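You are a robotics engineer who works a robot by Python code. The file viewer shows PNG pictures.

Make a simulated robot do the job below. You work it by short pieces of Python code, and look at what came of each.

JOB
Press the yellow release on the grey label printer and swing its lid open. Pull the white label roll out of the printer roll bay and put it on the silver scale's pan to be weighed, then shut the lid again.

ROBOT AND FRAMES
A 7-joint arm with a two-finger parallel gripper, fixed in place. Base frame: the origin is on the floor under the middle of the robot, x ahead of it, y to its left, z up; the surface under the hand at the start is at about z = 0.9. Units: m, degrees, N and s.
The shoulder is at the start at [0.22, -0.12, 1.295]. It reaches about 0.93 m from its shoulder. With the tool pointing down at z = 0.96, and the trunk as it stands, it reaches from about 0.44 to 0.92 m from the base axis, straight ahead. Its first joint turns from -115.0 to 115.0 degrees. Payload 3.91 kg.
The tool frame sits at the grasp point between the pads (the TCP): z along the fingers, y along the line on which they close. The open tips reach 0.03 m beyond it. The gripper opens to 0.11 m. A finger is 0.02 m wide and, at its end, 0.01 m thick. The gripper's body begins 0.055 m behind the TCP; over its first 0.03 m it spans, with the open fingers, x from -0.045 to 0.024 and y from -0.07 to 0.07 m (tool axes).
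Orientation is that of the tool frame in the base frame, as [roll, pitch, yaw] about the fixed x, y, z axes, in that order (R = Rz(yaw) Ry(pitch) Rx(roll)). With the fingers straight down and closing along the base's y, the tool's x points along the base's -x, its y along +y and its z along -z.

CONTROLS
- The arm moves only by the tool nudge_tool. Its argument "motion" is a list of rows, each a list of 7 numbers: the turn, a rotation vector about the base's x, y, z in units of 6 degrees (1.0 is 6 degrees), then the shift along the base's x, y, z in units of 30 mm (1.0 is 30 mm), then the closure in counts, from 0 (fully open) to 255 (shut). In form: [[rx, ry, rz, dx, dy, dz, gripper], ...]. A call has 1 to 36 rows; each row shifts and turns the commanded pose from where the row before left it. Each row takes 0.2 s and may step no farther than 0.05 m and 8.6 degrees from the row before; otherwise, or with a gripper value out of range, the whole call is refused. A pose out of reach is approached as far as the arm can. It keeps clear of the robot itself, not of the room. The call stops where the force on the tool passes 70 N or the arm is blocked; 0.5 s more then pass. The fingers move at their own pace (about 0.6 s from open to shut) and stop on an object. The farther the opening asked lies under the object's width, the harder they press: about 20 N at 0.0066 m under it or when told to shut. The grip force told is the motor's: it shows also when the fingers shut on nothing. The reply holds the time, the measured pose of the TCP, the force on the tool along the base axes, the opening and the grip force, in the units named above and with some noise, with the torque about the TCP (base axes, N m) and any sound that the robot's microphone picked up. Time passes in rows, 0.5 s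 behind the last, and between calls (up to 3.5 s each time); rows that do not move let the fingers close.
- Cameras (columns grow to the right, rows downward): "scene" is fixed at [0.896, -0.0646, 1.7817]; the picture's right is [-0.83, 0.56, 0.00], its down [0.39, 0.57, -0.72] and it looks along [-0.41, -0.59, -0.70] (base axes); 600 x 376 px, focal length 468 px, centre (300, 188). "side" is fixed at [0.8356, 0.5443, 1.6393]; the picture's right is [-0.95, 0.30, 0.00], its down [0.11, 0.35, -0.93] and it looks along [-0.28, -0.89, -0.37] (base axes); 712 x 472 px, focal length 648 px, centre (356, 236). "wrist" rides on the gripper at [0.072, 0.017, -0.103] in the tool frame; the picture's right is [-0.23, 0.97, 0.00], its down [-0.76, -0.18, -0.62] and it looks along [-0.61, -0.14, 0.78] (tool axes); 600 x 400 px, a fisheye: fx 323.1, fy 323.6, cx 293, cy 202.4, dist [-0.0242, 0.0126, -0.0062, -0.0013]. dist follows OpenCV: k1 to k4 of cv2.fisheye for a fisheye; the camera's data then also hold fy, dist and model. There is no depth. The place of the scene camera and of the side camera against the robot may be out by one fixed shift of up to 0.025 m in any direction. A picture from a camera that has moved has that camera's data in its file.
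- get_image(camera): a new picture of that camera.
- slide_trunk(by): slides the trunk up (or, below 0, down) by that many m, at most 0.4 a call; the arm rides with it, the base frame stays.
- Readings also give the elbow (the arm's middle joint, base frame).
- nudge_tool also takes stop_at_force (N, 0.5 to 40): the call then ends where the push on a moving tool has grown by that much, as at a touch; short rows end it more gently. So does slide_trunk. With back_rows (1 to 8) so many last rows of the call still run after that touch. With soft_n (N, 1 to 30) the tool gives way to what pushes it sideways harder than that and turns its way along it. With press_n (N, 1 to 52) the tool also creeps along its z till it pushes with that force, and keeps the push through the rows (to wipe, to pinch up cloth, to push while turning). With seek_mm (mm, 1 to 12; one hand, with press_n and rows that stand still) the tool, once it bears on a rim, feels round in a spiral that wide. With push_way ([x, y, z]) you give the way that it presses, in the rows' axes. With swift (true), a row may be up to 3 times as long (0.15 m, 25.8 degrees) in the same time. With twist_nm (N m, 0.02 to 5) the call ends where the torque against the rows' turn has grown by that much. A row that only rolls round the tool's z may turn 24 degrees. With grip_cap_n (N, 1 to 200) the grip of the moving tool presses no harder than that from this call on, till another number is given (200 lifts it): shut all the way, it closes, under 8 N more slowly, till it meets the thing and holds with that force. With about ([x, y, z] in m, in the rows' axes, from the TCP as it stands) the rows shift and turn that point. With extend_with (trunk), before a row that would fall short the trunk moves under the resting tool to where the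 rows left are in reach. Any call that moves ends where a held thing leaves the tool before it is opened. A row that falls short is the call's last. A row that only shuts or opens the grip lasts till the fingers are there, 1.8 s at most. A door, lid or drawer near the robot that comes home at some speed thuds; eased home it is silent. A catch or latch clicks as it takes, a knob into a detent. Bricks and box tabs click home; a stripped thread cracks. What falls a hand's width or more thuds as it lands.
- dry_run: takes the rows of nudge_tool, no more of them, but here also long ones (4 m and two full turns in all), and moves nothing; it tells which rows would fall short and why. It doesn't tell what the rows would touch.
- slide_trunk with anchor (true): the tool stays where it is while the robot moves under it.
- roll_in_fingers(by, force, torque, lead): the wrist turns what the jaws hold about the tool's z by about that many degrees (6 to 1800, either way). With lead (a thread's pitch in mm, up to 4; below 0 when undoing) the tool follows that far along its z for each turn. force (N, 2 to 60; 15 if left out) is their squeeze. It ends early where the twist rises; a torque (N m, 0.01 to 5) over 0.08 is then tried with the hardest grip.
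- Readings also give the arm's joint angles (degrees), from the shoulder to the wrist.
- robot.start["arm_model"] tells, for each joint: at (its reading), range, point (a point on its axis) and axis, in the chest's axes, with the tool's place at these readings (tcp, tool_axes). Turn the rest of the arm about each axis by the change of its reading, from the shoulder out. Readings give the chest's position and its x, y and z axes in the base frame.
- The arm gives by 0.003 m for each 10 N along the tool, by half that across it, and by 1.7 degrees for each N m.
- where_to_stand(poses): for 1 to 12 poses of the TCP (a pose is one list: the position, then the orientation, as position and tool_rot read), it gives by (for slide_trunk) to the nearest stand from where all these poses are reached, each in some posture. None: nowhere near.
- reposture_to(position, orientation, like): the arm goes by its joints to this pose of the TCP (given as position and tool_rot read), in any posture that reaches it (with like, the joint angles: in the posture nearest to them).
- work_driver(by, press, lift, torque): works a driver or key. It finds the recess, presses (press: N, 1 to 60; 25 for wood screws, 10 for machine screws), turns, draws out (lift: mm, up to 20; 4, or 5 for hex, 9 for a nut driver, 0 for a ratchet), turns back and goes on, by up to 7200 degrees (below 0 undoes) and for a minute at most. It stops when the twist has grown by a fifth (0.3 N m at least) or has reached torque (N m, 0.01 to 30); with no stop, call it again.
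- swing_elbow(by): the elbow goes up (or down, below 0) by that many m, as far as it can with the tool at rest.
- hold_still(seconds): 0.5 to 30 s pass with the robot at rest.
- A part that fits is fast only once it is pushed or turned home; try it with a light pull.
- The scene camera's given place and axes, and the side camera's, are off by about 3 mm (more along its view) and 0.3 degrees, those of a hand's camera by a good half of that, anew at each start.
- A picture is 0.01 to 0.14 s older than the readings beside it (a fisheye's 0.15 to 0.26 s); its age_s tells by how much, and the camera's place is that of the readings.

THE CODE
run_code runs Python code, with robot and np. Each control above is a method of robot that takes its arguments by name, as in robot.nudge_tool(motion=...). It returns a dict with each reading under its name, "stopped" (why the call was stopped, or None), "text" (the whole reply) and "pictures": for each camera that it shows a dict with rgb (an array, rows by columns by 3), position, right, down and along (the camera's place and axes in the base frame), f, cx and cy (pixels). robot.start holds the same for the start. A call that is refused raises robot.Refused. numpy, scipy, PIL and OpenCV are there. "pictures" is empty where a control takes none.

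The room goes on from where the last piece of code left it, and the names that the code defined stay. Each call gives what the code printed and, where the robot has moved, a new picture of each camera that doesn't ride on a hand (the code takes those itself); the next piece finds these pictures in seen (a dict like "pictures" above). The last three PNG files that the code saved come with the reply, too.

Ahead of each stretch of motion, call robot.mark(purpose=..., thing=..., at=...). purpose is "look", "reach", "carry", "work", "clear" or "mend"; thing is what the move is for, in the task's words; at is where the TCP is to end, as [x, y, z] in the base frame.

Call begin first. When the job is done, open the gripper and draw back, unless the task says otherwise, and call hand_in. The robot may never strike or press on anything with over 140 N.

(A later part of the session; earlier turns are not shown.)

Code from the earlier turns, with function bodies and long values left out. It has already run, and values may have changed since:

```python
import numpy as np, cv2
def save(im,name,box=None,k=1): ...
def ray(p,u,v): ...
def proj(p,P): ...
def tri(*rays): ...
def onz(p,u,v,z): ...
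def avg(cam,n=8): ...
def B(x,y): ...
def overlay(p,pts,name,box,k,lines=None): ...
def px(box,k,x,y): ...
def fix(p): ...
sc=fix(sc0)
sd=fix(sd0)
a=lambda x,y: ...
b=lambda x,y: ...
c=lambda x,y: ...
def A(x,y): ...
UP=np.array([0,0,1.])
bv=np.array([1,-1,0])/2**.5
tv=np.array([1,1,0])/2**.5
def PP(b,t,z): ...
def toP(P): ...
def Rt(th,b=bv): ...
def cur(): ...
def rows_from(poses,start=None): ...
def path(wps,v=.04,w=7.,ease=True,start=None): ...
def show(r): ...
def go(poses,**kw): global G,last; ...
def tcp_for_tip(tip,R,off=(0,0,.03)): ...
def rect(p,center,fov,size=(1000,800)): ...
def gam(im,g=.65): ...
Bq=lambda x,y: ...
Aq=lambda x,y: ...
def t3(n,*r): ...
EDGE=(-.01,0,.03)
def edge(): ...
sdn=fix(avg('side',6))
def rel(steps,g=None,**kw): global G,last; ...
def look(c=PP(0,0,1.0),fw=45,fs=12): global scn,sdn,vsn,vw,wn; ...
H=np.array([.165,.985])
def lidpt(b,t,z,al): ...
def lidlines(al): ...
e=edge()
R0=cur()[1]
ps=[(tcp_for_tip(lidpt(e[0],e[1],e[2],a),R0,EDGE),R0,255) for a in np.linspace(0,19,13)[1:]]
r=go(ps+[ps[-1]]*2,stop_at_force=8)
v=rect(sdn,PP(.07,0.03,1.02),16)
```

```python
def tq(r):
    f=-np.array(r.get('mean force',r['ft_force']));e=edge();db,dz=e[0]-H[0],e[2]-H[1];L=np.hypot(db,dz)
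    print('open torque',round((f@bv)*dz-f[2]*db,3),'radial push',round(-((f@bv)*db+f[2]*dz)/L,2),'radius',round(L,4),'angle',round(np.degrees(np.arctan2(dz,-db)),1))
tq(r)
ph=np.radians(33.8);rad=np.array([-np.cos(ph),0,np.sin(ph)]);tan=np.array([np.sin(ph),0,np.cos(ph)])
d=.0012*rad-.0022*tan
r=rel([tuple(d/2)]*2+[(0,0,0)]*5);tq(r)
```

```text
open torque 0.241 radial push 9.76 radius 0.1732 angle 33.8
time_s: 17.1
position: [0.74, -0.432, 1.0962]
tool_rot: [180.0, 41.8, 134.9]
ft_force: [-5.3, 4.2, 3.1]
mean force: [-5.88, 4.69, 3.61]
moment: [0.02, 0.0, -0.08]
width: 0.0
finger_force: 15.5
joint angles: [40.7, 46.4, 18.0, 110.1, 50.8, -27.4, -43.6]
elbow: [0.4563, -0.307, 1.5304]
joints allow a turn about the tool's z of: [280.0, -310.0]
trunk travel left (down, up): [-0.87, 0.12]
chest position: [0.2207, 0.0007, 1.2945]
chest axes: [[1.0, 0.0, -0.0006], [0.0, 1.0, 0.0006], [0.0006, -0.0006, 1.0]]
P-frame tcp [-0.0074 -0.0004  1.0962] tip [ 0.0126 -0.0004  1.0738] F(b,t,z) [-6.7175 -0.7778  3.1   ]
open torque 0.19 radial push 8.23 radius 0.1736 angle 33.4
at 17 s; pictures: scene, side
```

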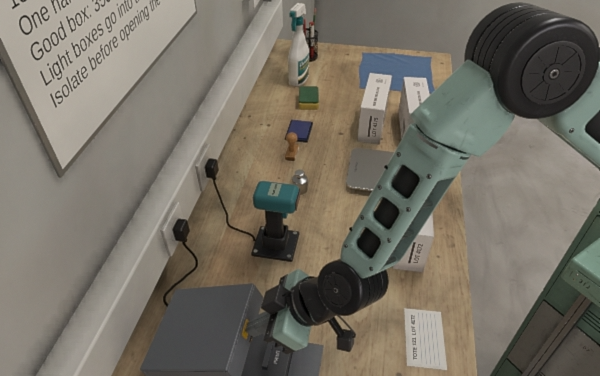

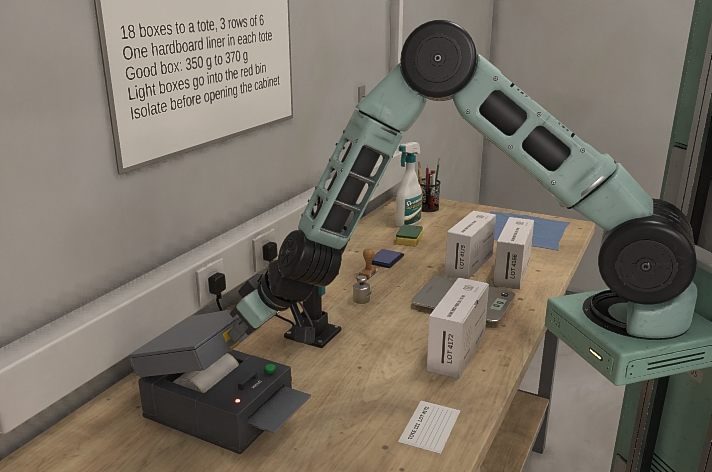

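```python
e=edge();R0=Rt(42);al0=22.5
PIV=(.007,0,.03)
pE=tcp_for_tip(lidpt(e[0],0,e[2],48-al0),R0,EDGE);e2=toP(pE+R0.apply(PIV))
def open_pose(al):
    if al<=48: return tcp_for_tip(lidpt(e[0],0,e[2],al-al0),R0,EDGE),R0,255
    return tcp_for_tip(lidpt(e2[0],0,e2[2],al-48),R0,PIV),R0,255
print(toP(lidpt(e[0],0,e[2],-al0)),toP(lidpt(e2[0],0,e2[2],-48)))
als=np.arange(26,120,4);ps=[open_pose(a) for a in als]
print(robot.dry_run(motion=rows_from(ps))['text'],als)
# wall and trunking
print(toP(tri(ray(sc,211,168),ray(sd,270,252))[0]),toP(tri(ray(sc,61,175),ray(sd,120,173))[0]),toP(tri(ray(sc,181,230),ray(sd,217,283))[0]))
```

```text
[-0.0055 -0.      1.0178] [-0.0055 -0.      1.0008]
every row is in reach [ 26  30  34  38  42  46  50  54  58  62  66  70  74  78  82  86  90  94
  98 102 106 110 114 118]
[ 0.2269 -0.422   1.024 ] [ 0.3119 -0.0771  1.298 ] [ 0.2233 -0.2171  1.0299]
at 17 s; pictures: scene, side
```

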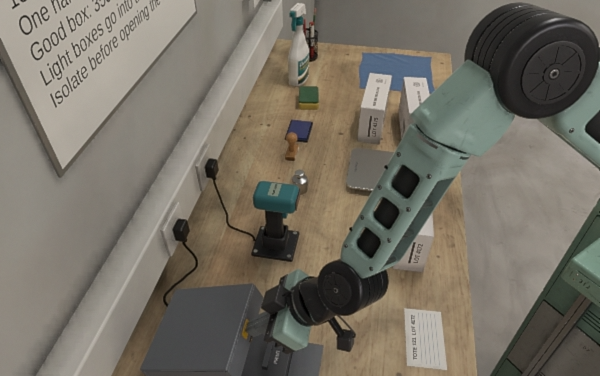

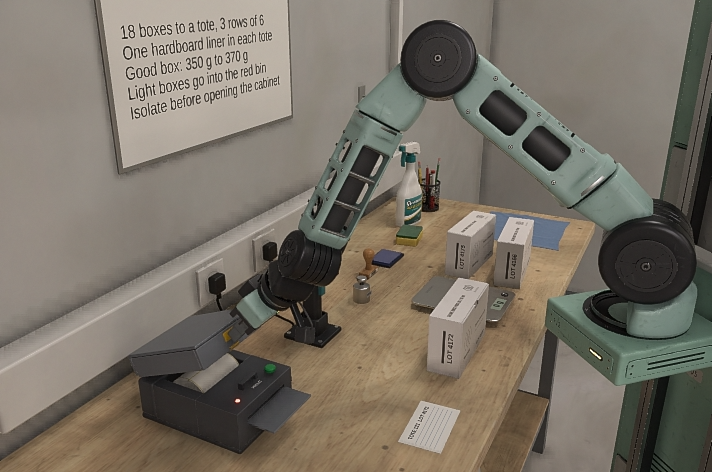

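```python
def way(a): a=np.radians(a); return [float(x) for x in np.cos(a)*bv-np.sin(a)*UP]
ps=[open_pose(a) for a in np.linspace(22.5,68,16)[1:]]
robot.mark(purpose='work',thing='swing the printer lid open',at=[float(x) for x in ps[-1][0]])
r=go(ps,press_n=6.5,push_way=way(55));tq(r)
def chk(al,c=PP(.13,0.0,1.07)):
    look(lidpt(0.02,0,1.0,al),60)
    global vS
    vS=rect(sdn,c,20);vS['rgb']=gam(vS['rgb']);overlay(vS,[],'b.png',(0,0,1000,800),1,lidlines(al))
    v=rect(sdn,lidpt(0,0,1.005,al),6);save(gam(v['rgb']),'c.png')
chk(68)
```

```text
time_s: 20.6
position: [0.8157, -0.5066, 1.1789]
tool_rot: [179.7, 42.3, 134.6]
ft_force: [-1.0, 1.4, 4.1]
moment: [-0.05, -0.01, -0.01]
width: 0.0
finger_force: 16.0
joint angles: [37.4, 46.3, 11.3, 87.0, 105.3, -17.0, -99.8]
elbow: [0.4635, -0.2968, 1.5273]
joints allow a turn about the tool's z of: [320.0, -70.0]
trunk travel left (down, up): [-0.87, 0.12]
chest position: [0.2211, 0.0004, 1.2945]
chest axes: [[1.0, 0.0, -0.0009], [0.0, 1.0, 0.0009], [0.0009, -0.0009, 1.0]]
P-frame tcp [0.0989 0.0004 1.1789] tip [0.119  0.0004 1.1567] F(b,t,z) [-1.6971  0.2828  4.1   ]
open torque 0.145 radial push 4.37 radius 0.1826 angle 77.8
at 21 s; pictures: scene, side, a.png, b.png, c.png
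```

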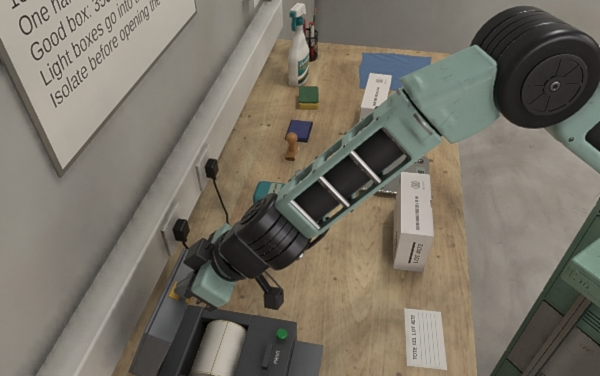

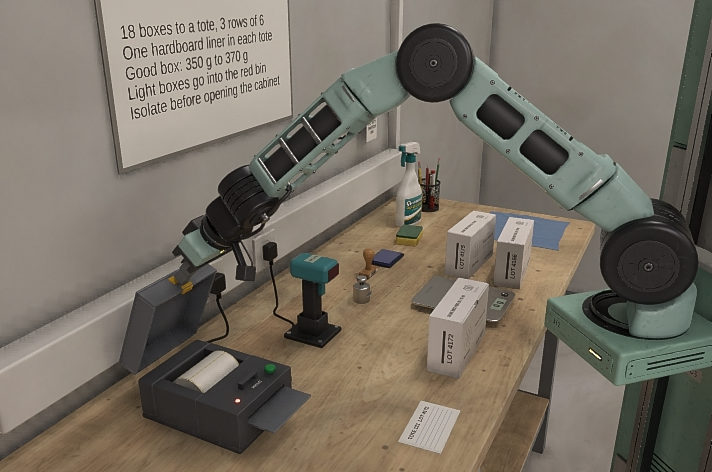

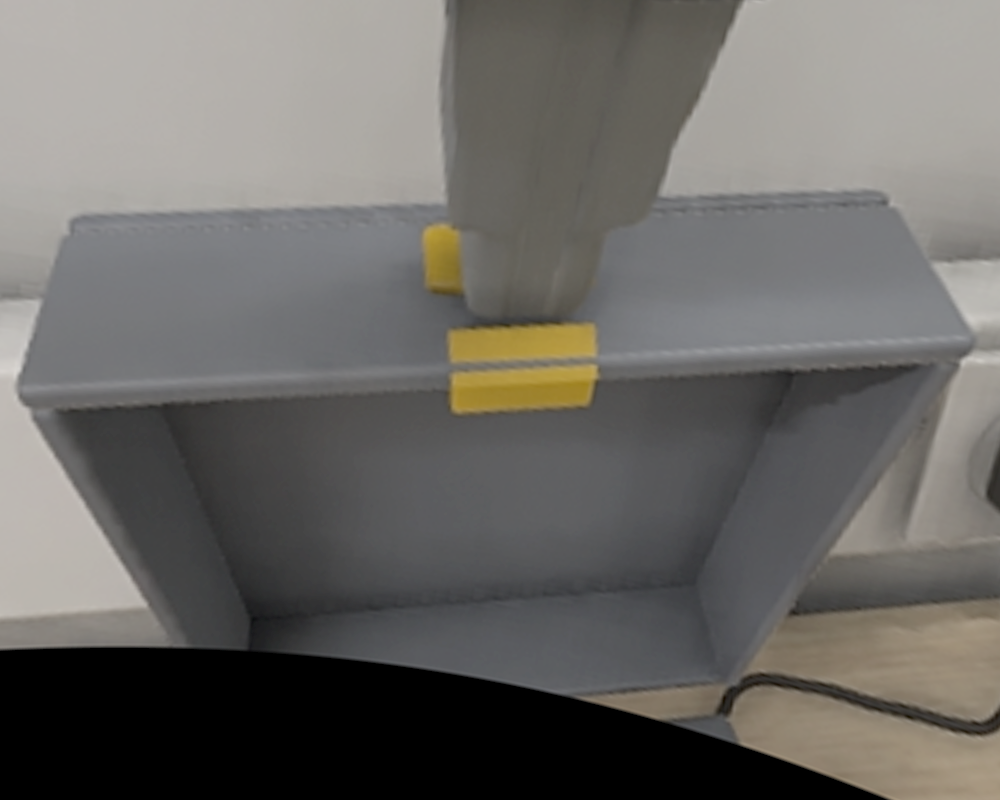

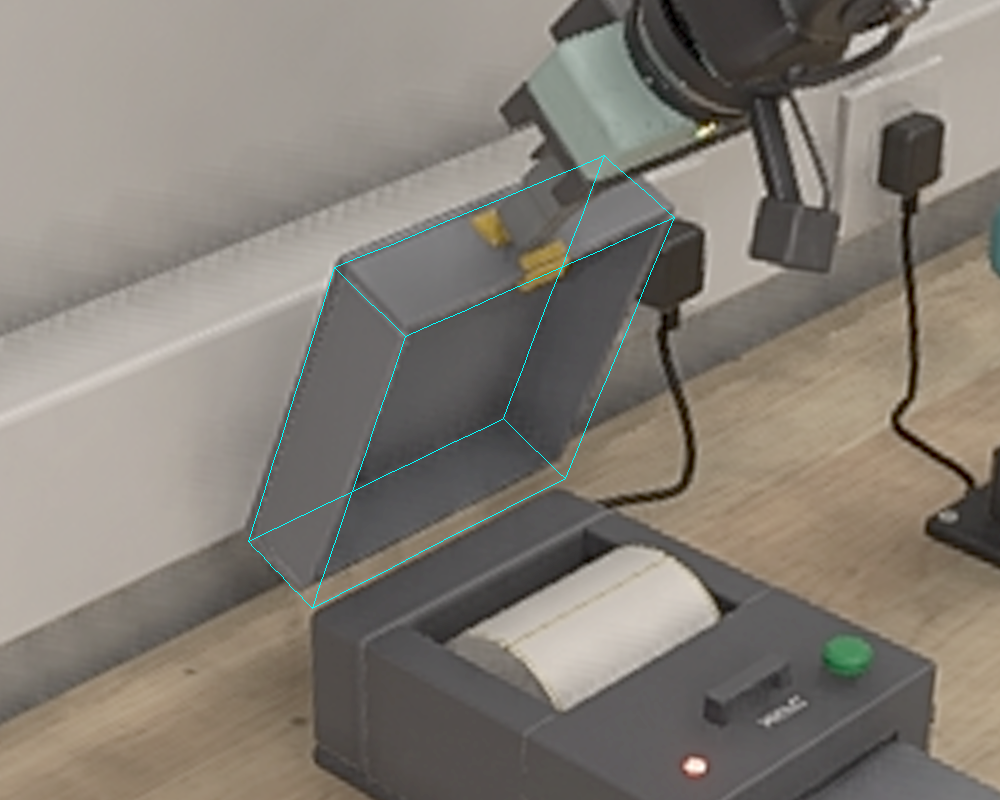

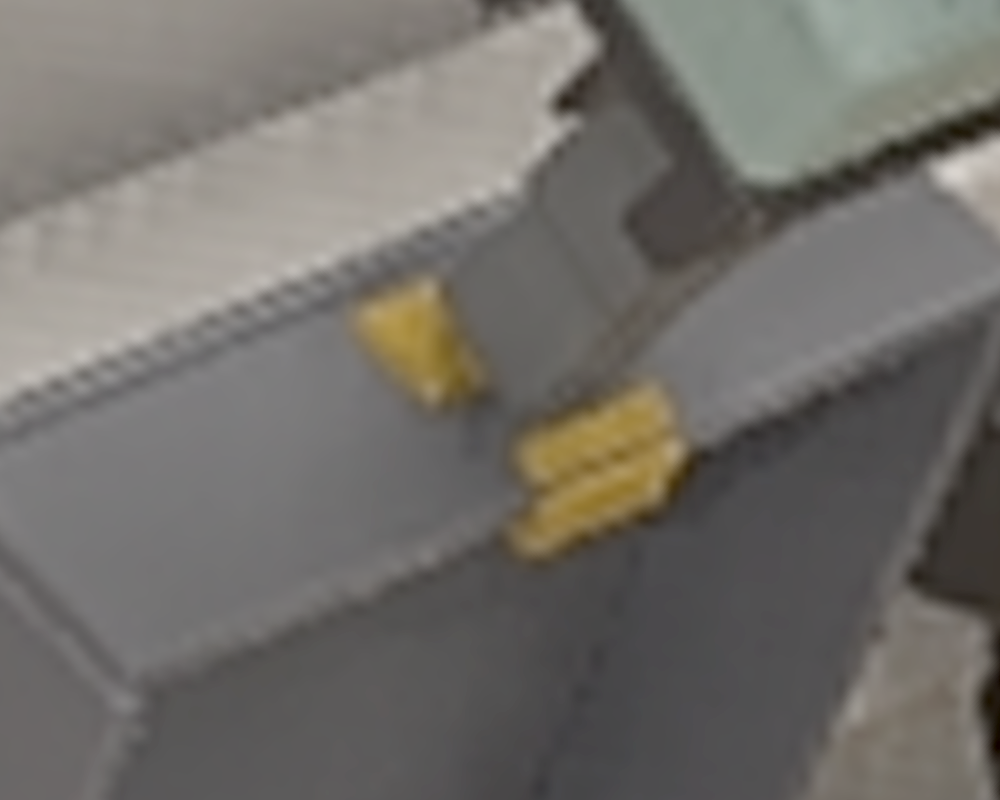

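```python
from scipy.optimize import least_squares
obs=[((0,.0795,.9855),(405,332)),((0,.0795,1.029),(333,262)),((.164,.0795,.9855),(310,588)),((.164,.0795,1.029),(245,530)),((0,-.0785,.9855),(675,213)),((.164,-.0785,.9855),(562,460))]
def res(x):
    global H
    H=x[:2];return np.concatenate([proj(vS,lidpt(*a,x[2]))-b for a,b in obs])
f=least_squares(res,[.169,.989,68]);print(f.x,f.fun.round(1));H=f.x[:2].copy();al1=f.x[2]
PIV=(.009,0,.03);p,R=cur();e3=toP(p+R.apply(PIV));print(toP(lidpt(*e3,-al1)))
ps=[(tcp_for_tip(lidpt(e3[0],0,e3[2],a-al1),R0,PIV),R0,255) for a in list(np.linspace(al1,92,9)[1:])+list(np.arange(94,116,2))]
print(robot.dry_run(motion=rows_from(ps))['text'])
```

```text
[ 0.1705  0.985  66.3779] [ 2.  -2.4  3.4 -3.5 -3.8  7.  -1.7 -3.3  0.6 -2.3 -2.3  6. ]
[-0.0045  0.0005  0.9981]
every row is in reach
at 21 s; pictures: scene, side
```

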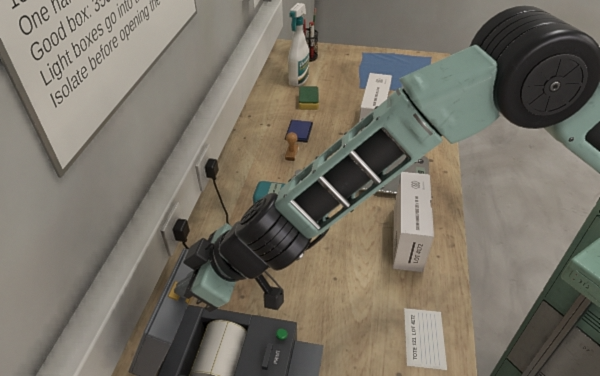

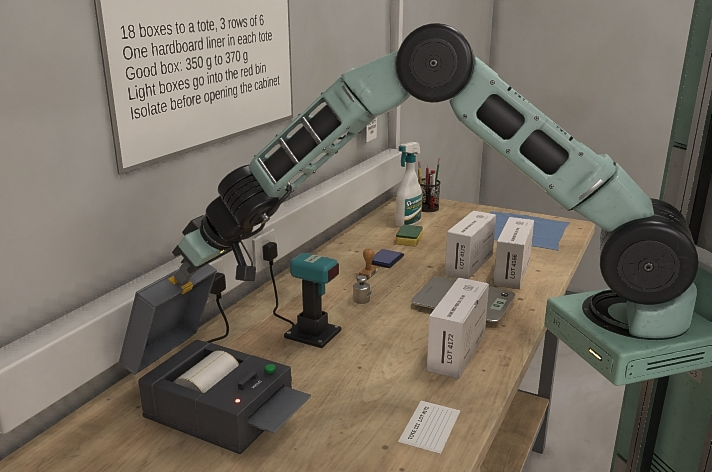

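```python
H=np.array([.170,.986]);al1=66.8
ps=[(tcp_for_tip(lidpt(e3[0],0,e3[2],a-al1),R0,PIV),R0,255) for a in np.linspace(al1,110,24)[1:]]
robot.mark(purpose='work',thing='swing the printer lid open',at=[float(x) for x in ps[-1][0]])
r=go(ps,press_n=4.5,push_way=way(93),stop_at_force=4)
def lidang():
    p,R=cur();q=toP(p+R.apply(PIV));a=np.degrees(np.arctan2(q[2]-H[1],H[0]-q[0]))-np.degrees(np.arctan2(e3[2]-H[1],H[0]-e3[0]))+al1
    print('piv',q,'radius',np.hypot(q[2]-H[1],H[0]-q[0]),'lid angle',a);return a
chk(lidang())
```

```text
time_s: 21.8
position: [0.8231, -0.5139, 1.1828]
tool_rot: [-179.4, 42.2, 135.8]
ft_force: [-1.2, 0.2, 1.6]
moment: [0.0, -0.03, -0.04]
width: 0.0
finger_force: 15.4
joint angles: [39.5, 47.5, 14.5, 84.3, 108.0, -19.3, -105.3]
elbow: [0.4611, -0.3069, 1.5255]
joints allow a turn about the tool's z of: [320.0, -70.0]
trunk travel left (down, up): [-0.87, 0.12]
chest position: [0.2212, 0.0002, 1.2944]
chest axes: [[1.0, 0.0, -0.001], [0.0, 1.0, 0.001], [0.001, -0.001, 1.0]]
stopped in row 3: the force on the tool changed by as much as was asked; the commanded pose now lies on the row's line, as far along as the tool got
P-frame tcp [0.1092 0.0005 1.1828] tip [0.1294 0.0005 1.1606] F(b,t,z) [-0.9899 -0.7071  1.6   ]
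piv [0.1227 0.0004 1.1545] radius 0.17503411425770354 lid angle 70.41840874810084
at 22 s; pictures: scene, side, a.png, b.png, c.png
```

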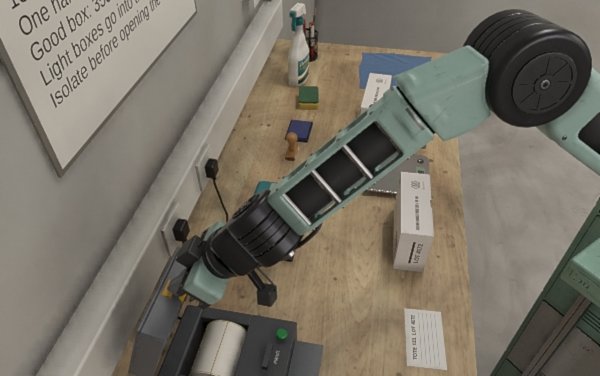

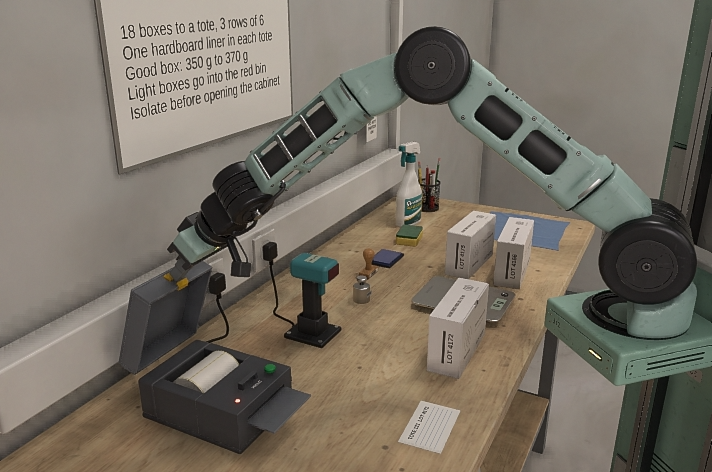

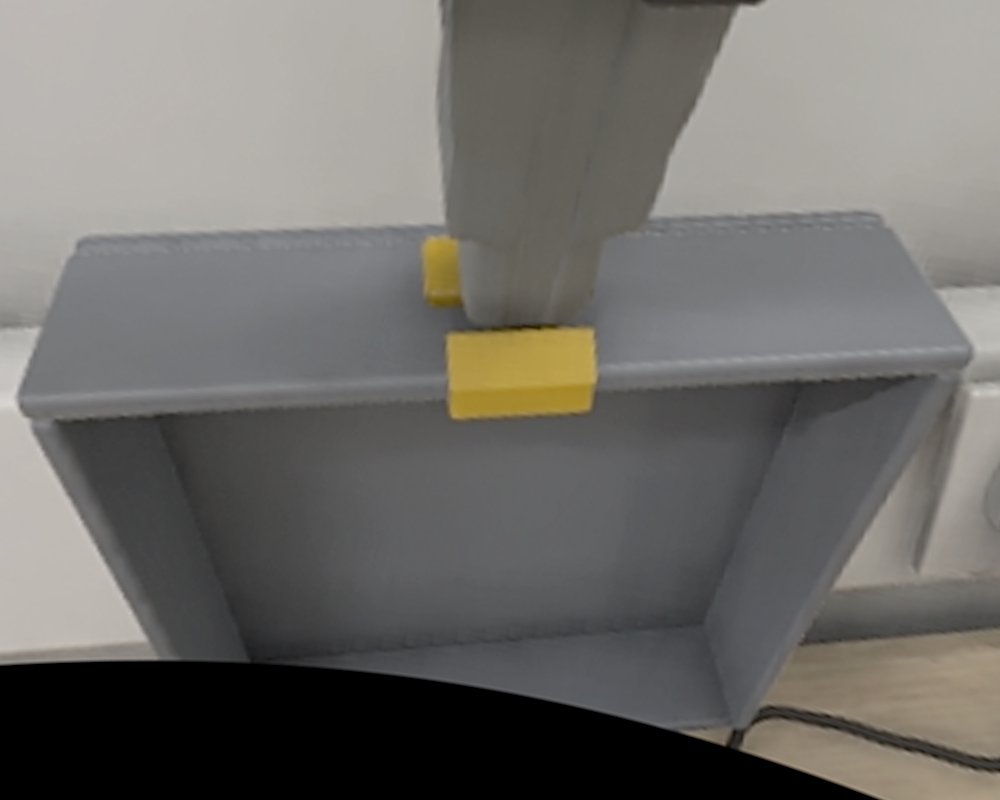

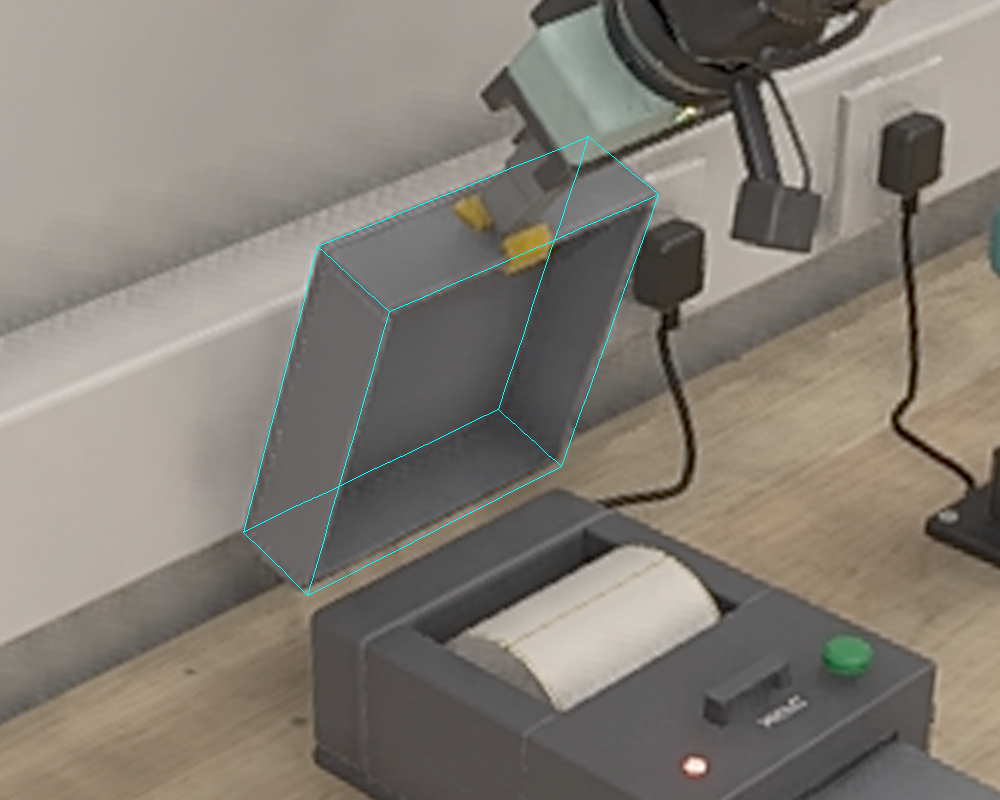

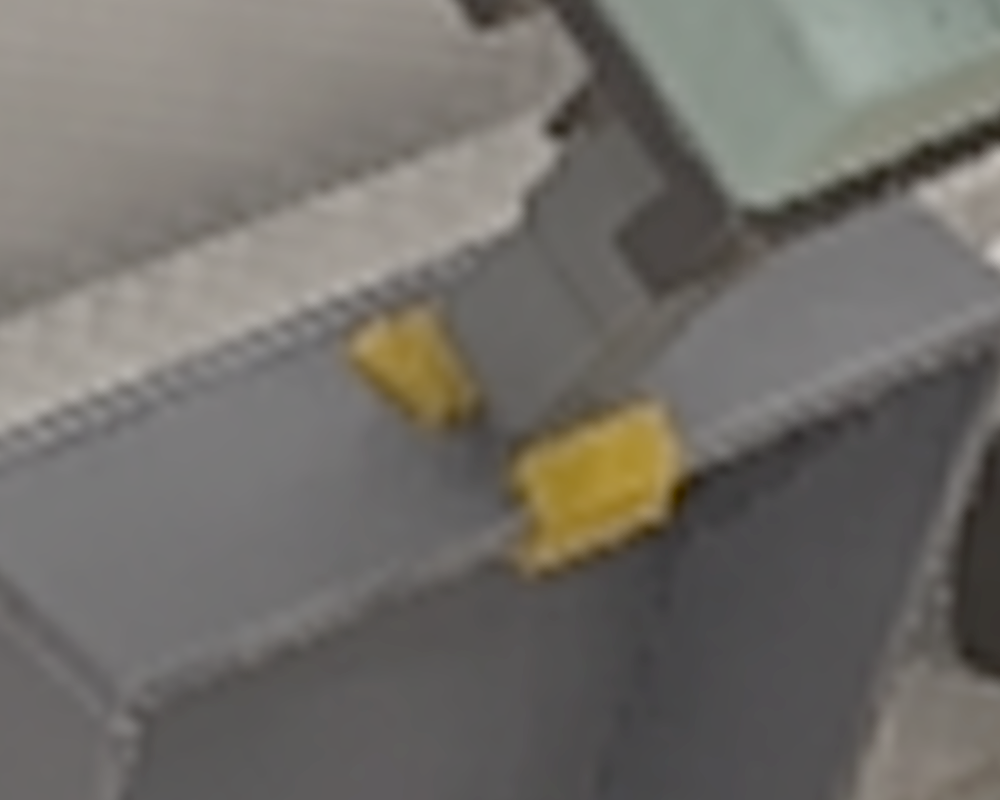

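```python
a0=lidang();R0=Rt(42)
def arcpose(a,dr=0,R=R0):
    q=toP(lidpt(e3[0],0,e3[2],-al1));return tcp_for_tip(lidpt(q[0]-dr,0,q[2],a),R,PIV),R,255
ps=[arcpose(a,-.001) for a in np.linspace(a0,95,11)[1:]]
r=go(ps,press_n=4.5,push_way=way(88))
chk(lidang())
```

```text
piv [0.1227 0.0004 1.1545] radius 0.17503411425770354 lid angle 70.41840874810084
time_s: 24.2
position: [0.8762, -0.5665, 1.1868]
tool_rot: [179.8, 42.0, 134.8]
ft_force: [1.4, 0.1, 2.6]
moment: [-0.04, -0.03, 0.0]
width: 0.0
finger_force: 16.0
joint angles: [44.7, 59.9, 27.2, 61.2, 117.7, -30.7, -127.0]
elbow: [0.479, -0.3533, 1.4571]
joints allow a turn about the tool's z of: [320.0, -50.0]
trunk travel left (down, up): [-0.87, 0.12]
chest position: [0.2213, 0.0001, 1.2944]
chest axes: [[1.0, 0.0, -0.0011], [0.0, 1.0, 0.0011], [0.0011, -0.0011, 1.0]]
P-frame tcp [0.184  0.0008 1.1868] tip [0.2041 0.0009 1.1645] F(b,t,z) [0.9192 1.0607 2.6   ]
piv [0.1974 0.0009 1.1585] radius 0.1746424522757934 lid angle 95.1030915128123
at 24 s; pictures: scene, side, a.png, b.png, c.png
```

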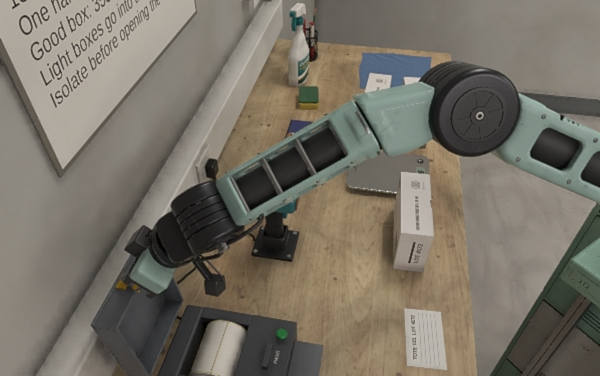

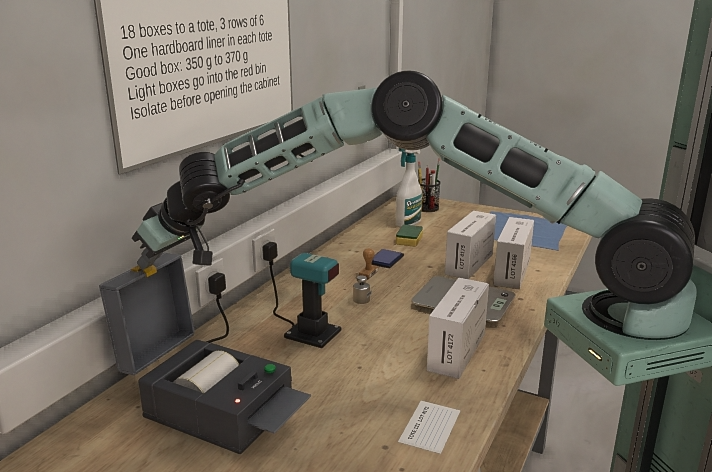

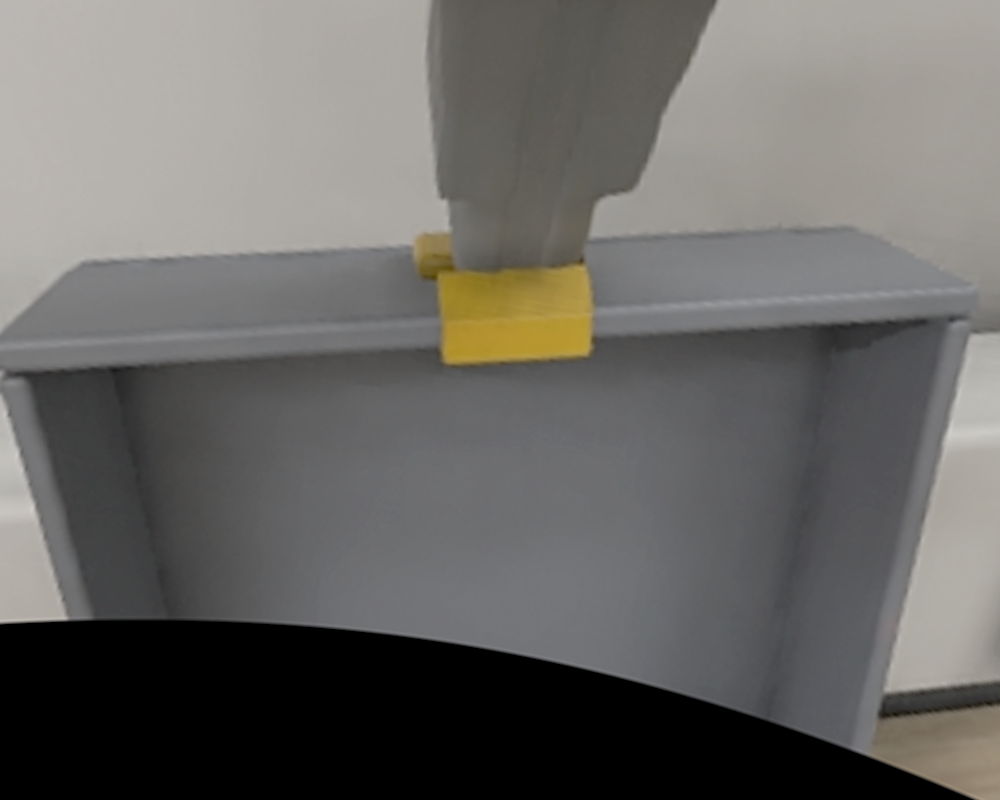

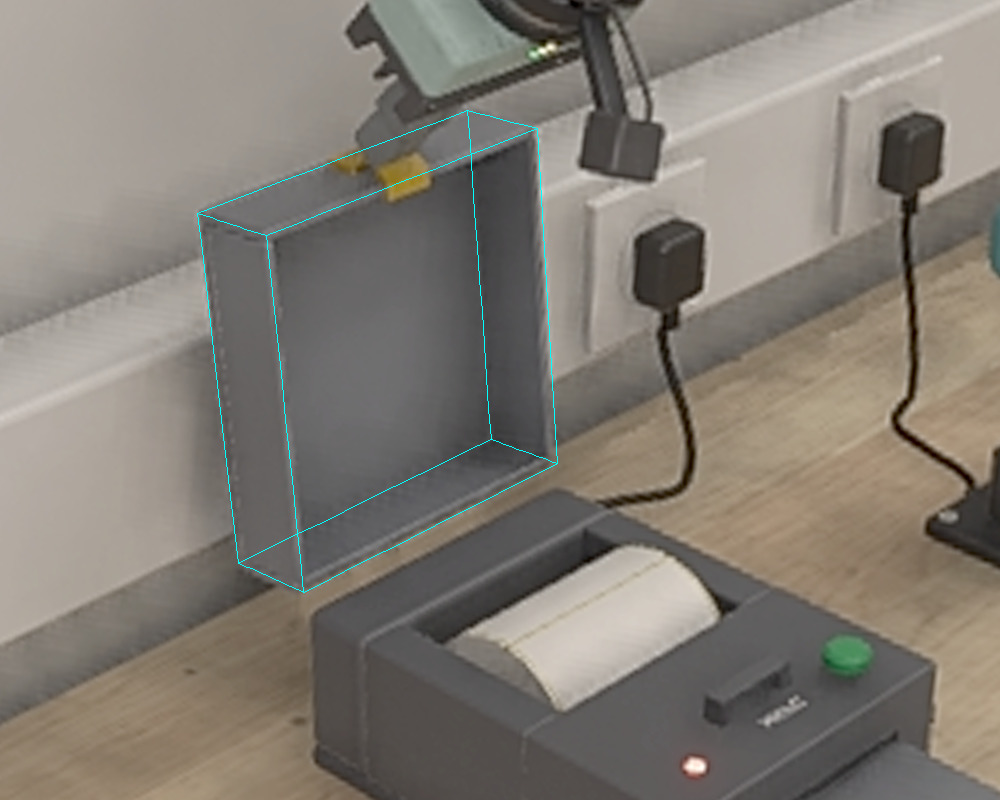

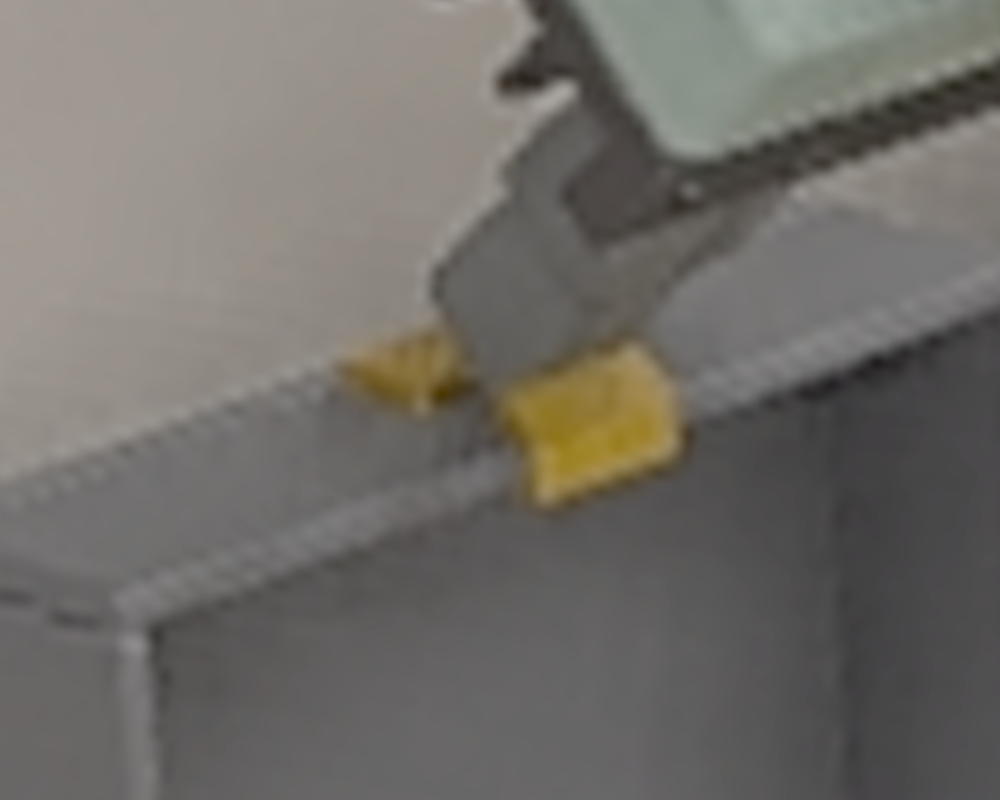

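```python
a0=lidang()
ps=[arcpose(a,0) for a in np.linspace(a0,112,13)[1:]]
r=go(ps,stop_at_force=4)
aO=lidang();chk(aO)
```

```text
piv [0.1974 0.0009 1.1585] radius 0.1746424522757934 lid angle 95.1030915128123
time_s: 26.0
position: [0.888, -0.5799, 1.1835]
tool_rot: [-179.9, 41.9, 134.7]
ft_force: [-1.3, 0.8, 2.9]
moment: [0.0, 0.02, 0.0]
width: 0.0
finger_force: 15.2
joint angles: [44.7, 63.8, 29.7, 54.3, 119.0, -33.3, -132.0]
elbow: [0.4874, -0.3595, 1.4351]
joints allow a turn about the tool's z of: [320.0, -40.0]
trunk travel left (down, up): [-0.87, 0.12]
chest position: [0.2211, 0.0002, 1.2944]
chest axes: [[1.0, 0.0, -0.001], [0.0, 1.0, 0.001], [0.001, -0.001, 1.0]]
stopped in row 6: the force on the tool changed by as much as was asked; the commanded pose now lies on the row's line, as far along as the tool got
P-frame tcp [ 0.2018 -0.0003  1.1835] tip [ 0.2218 -0.0004  1.1612] F(b,t,z) [-1.4849 -0.3536  2.9   ]
piv [ 0.2151 -0.0004  1.1552] radius 0.17508040617256337 lid angle 101.02721781672241
at 26 s; pictures: scene, side, a.png, b.png, c.png
```

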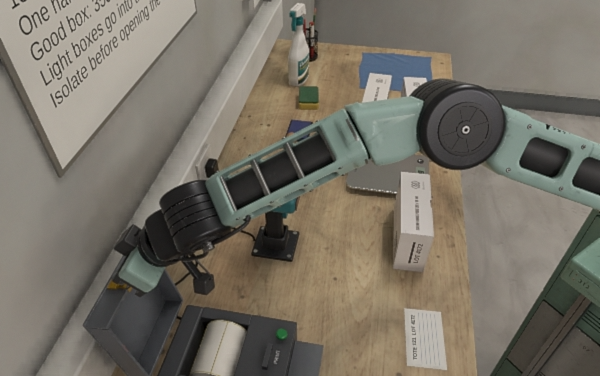

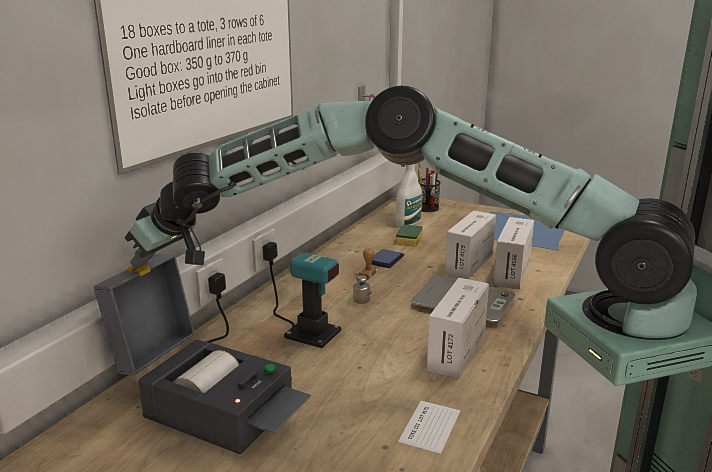

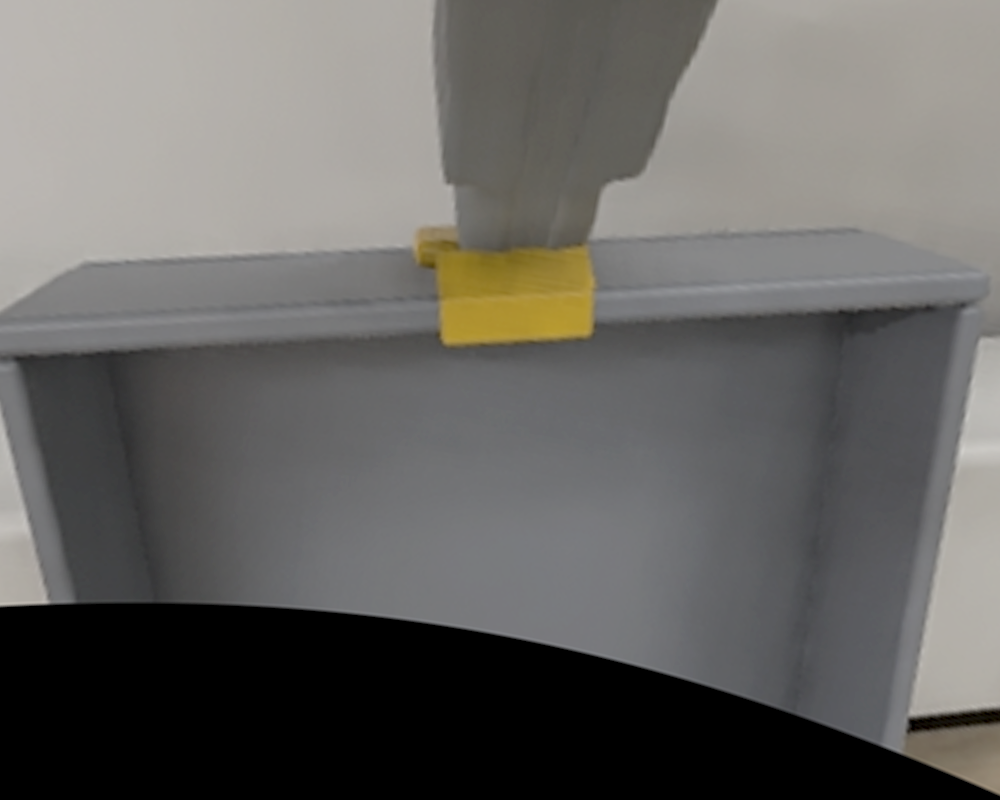

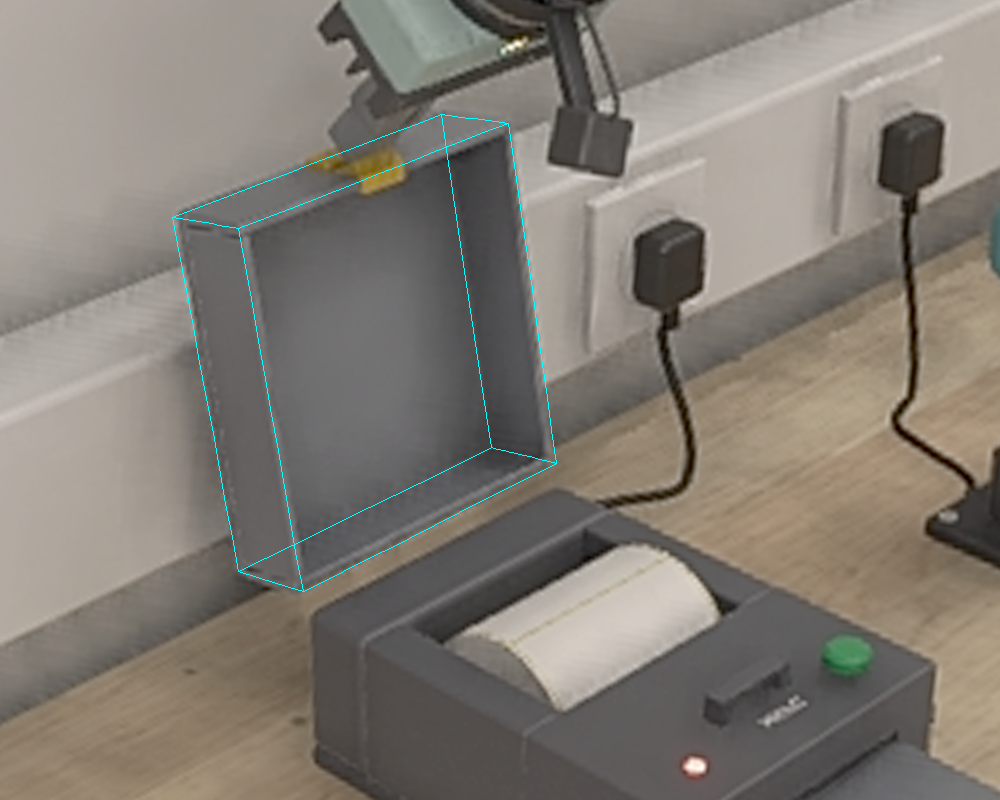

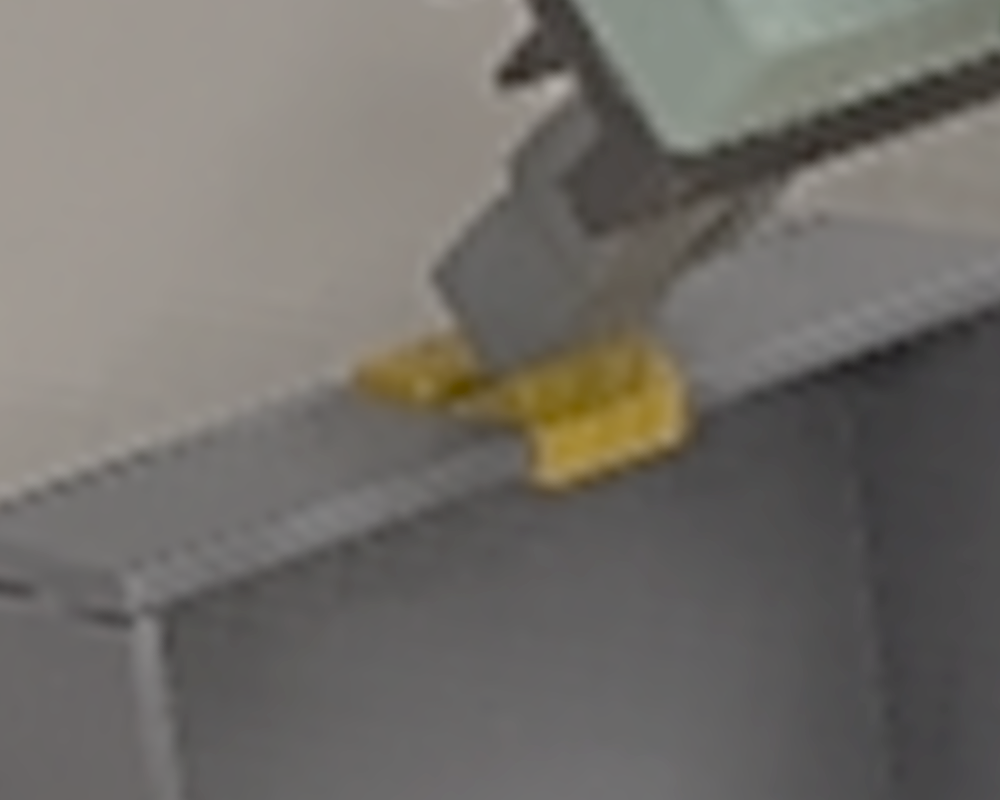

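```python
P_open=cur()
sdn=fix(avg('side',16));scn=fix(avg('scene',16))
vA=rect(sdn,PP(.08,0,.985),9);save(gam(vA['rgb']),'a.png')
vB=rect(scn,PP(.08,0,.985),13);save(gam(vB['rgb']),'b.png')
```

```text
at 26 s; pictures: a.png, b.png
```

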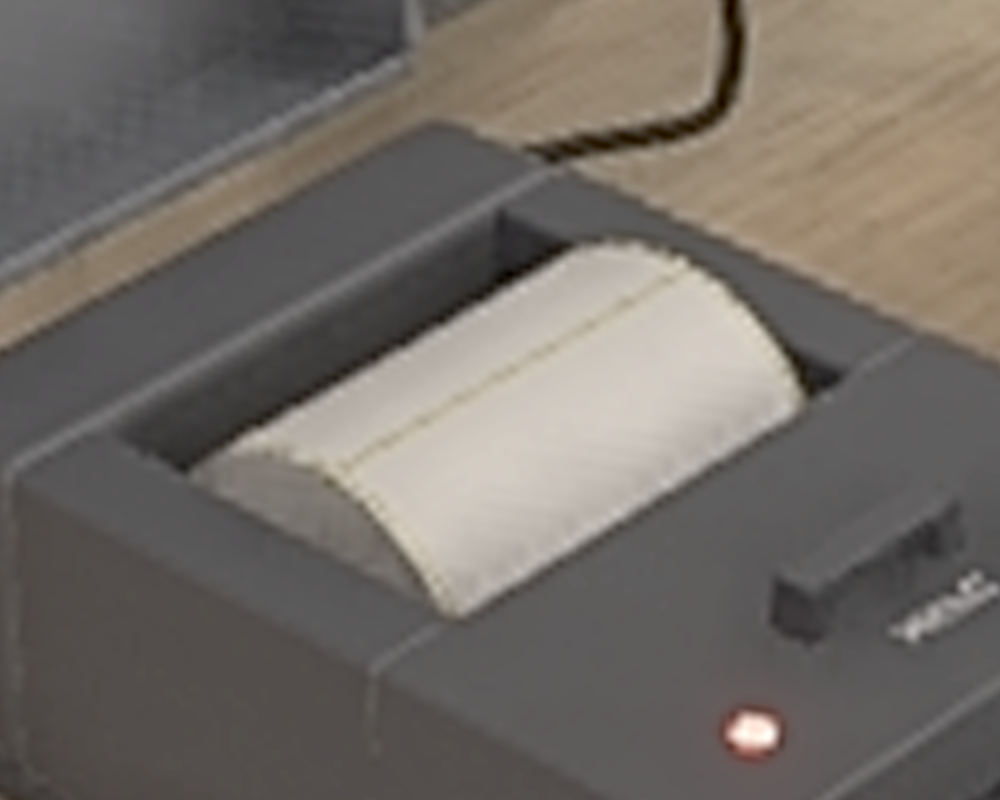

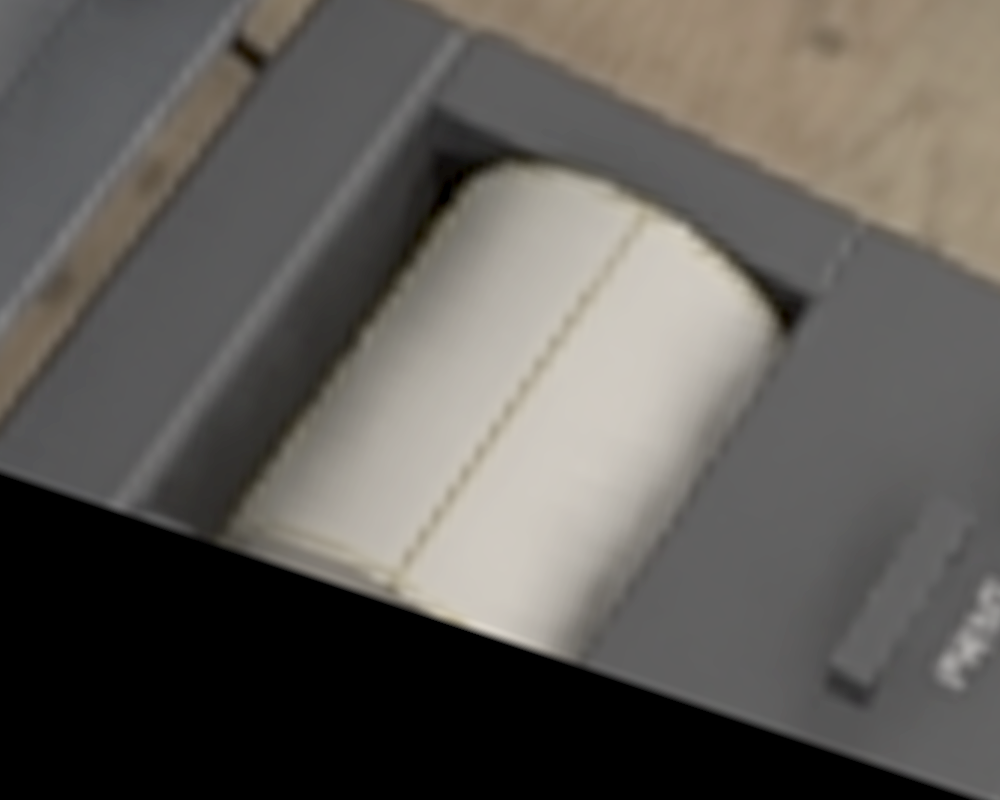

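```python
t3('bay BF',ray(vA,500,205),ray(vB,432,100))
t3('bay FF',ray(vA,845,378),ray(vB,812,295))
t3('seam BF',ray(vA,558,168),ray(vB,466,30))
t3('seam FF',ray(vA,915,337),ray(vB,862,220))
t3('line far',ray(vA,697,262),ray(vB,655,205))
t3('line near',ray(vA,335,473),ray(vB,392,588))
for n,q in [('bay BN',(112,432)),('bay FN',(452,620)),('seam BN',(12,470)),('seam FN',(372,672)),('bay BF',(500,205)),('bay FF',(845,378))]: print(n,toP(onz(vA,*q,.9845)))
nearA=[(195,475),(230,456),(270,452),(305,459),(335,474),(380,510),(415,556),(445,610)]
farA=[(600,241),(630,238),(665,246),(700,263),(745,303),(780,350),(805,400)]
farB=[(500,162),(540,160),(590,174),(655,205),(720,252),(765,298),(782,330)]
silA=[(300,408),(400,350),(500,294),(570,254)];silB=[(250,490),(330,375),(400,275),(455,198)]
def res(x):
    b,z,rr,t0,t1=x;out=[]
    for v,pts,t in [(vA,nearA,t1),(vA,farA,t0),(vB,farB,t0)]:
        th=np.linspace(0,2*np.pi,720);C=np.array([proj(v,PP(b+rr*np.cos(a),t,z+rr*np.sin(a))) for a in th])
        for q in pts:
            i=np.argmin(np.linalg.norm(C-q,axis=1));T=C[(i+1)%720]-C[i-1];T/=np.linalg.norm(T);d=q-C[i];out.append(T[0]*d[1]-T[1]*d[0])
    for v,pts in[(vA,silA),(vB,silB)]:
        for q in pts:
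            o,d=ray(v,*q);n=np.cross(d,tv);n/=np.linalg.norm(n);out.append((abs((PP(b,0,z)-o)@n)-rr)*5000)
    return np.array(out)
f=least_squares(res,[.08,.965,.04,-.05,.05],diff_step=1e-4);print(f.x,f.fun.round(1))
```

```text
bay BF [ 0.1305 -0.0554  0.9842] [0.0003, 0.0003]
bay FF [ 0.0383 -0.0551  0.9825] [0.0013, 0.0013]
seam BF [ 0.1337 -0.0757  0.9827] [0.0003, 0.0003]
seam FF [ 0.0383 -0.0767  0.9821] [0.0014, 0.0014]
line far [ 0.0733 -0.0504  0.9964] [0.0006, 0.0006]
line near [0.0733 0.0527 0.9965] [0.0001, 0.0001]
bay BN [0.1273 0.0577 0.9845]
bay FN [0.0364 0.0605 0.9845]
seam BN [0.1317 0.0798 0.9845]
seam FN [0.0357 0.0823 0.9845]
bay BF [ 0.1302 -0.0548  0.9845]
bay FF [ 0.0369 -0.0514  0.9845]
[ 0.0805  0.9535  0.0406 -0.0525  0.0504] [ 2.2  5.   2.8 -0.5 -1.6 -2.3  0.3  1.6 -1.5 -2.6 -2.3 -2.1  1.1  3.7
  5.6  1.9  0.5  1.4  0.5 -1.1 -4.4 -3.5  0.3  1.3  0.6  0.8 -0.3  0.7
  1.2  0.7]
at 26 s; pictures: none, as the robot has not moved
```

```python
p,R=cur()
lift=(p+.025*UP-.008*bv,Rt(42),255)
above=(PP(.10,0,1.19),Rt(20),0)
pre=(PP(.082,0,1.07),Rt(0),0)
ps=path([lift,above,pre],v=.03,w=6)
print(len(ps),robot.dry_run(motion=rows_from(ps)))
def az(a): a=np.radians(a); return np.array([np.cos(a),np.sin(a),0])
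SC=np.array([.175,-.748,.918])
for A_ in(-45,-90,-135):
    seq=ps+[(PP(.082,0,1.015),Rt(0),0),(PP(.082,0,1.13),Rt(0),0),([.55,-.52,1.24],Rt(0,az((A_-45)/2)),0),(SC+.28*UP,Rt(0,az(A_)),0),(SC+.1*UP,Rt(0,az(A_)),0)]
    print(A_,robot.dry_run(motion=rows_from(seq))['text'])
```

```text
10 {'stopped': None, 'text': 'every row is in reach', 'every row is in reach': '', 'pictures': {}}
-45 would fall short: row 14, 15 (row 14: joint 1, 7 at its end (1 is at the shoulder); short by 0.242 m and 0.0 degrees; another posture of the arm reaches the last pose; with extend_with the robot looks for a place from which the rows are in reach)
-90 every row is in reach
-135 every row is in reach
at 26 s; pictures: scene, side
```

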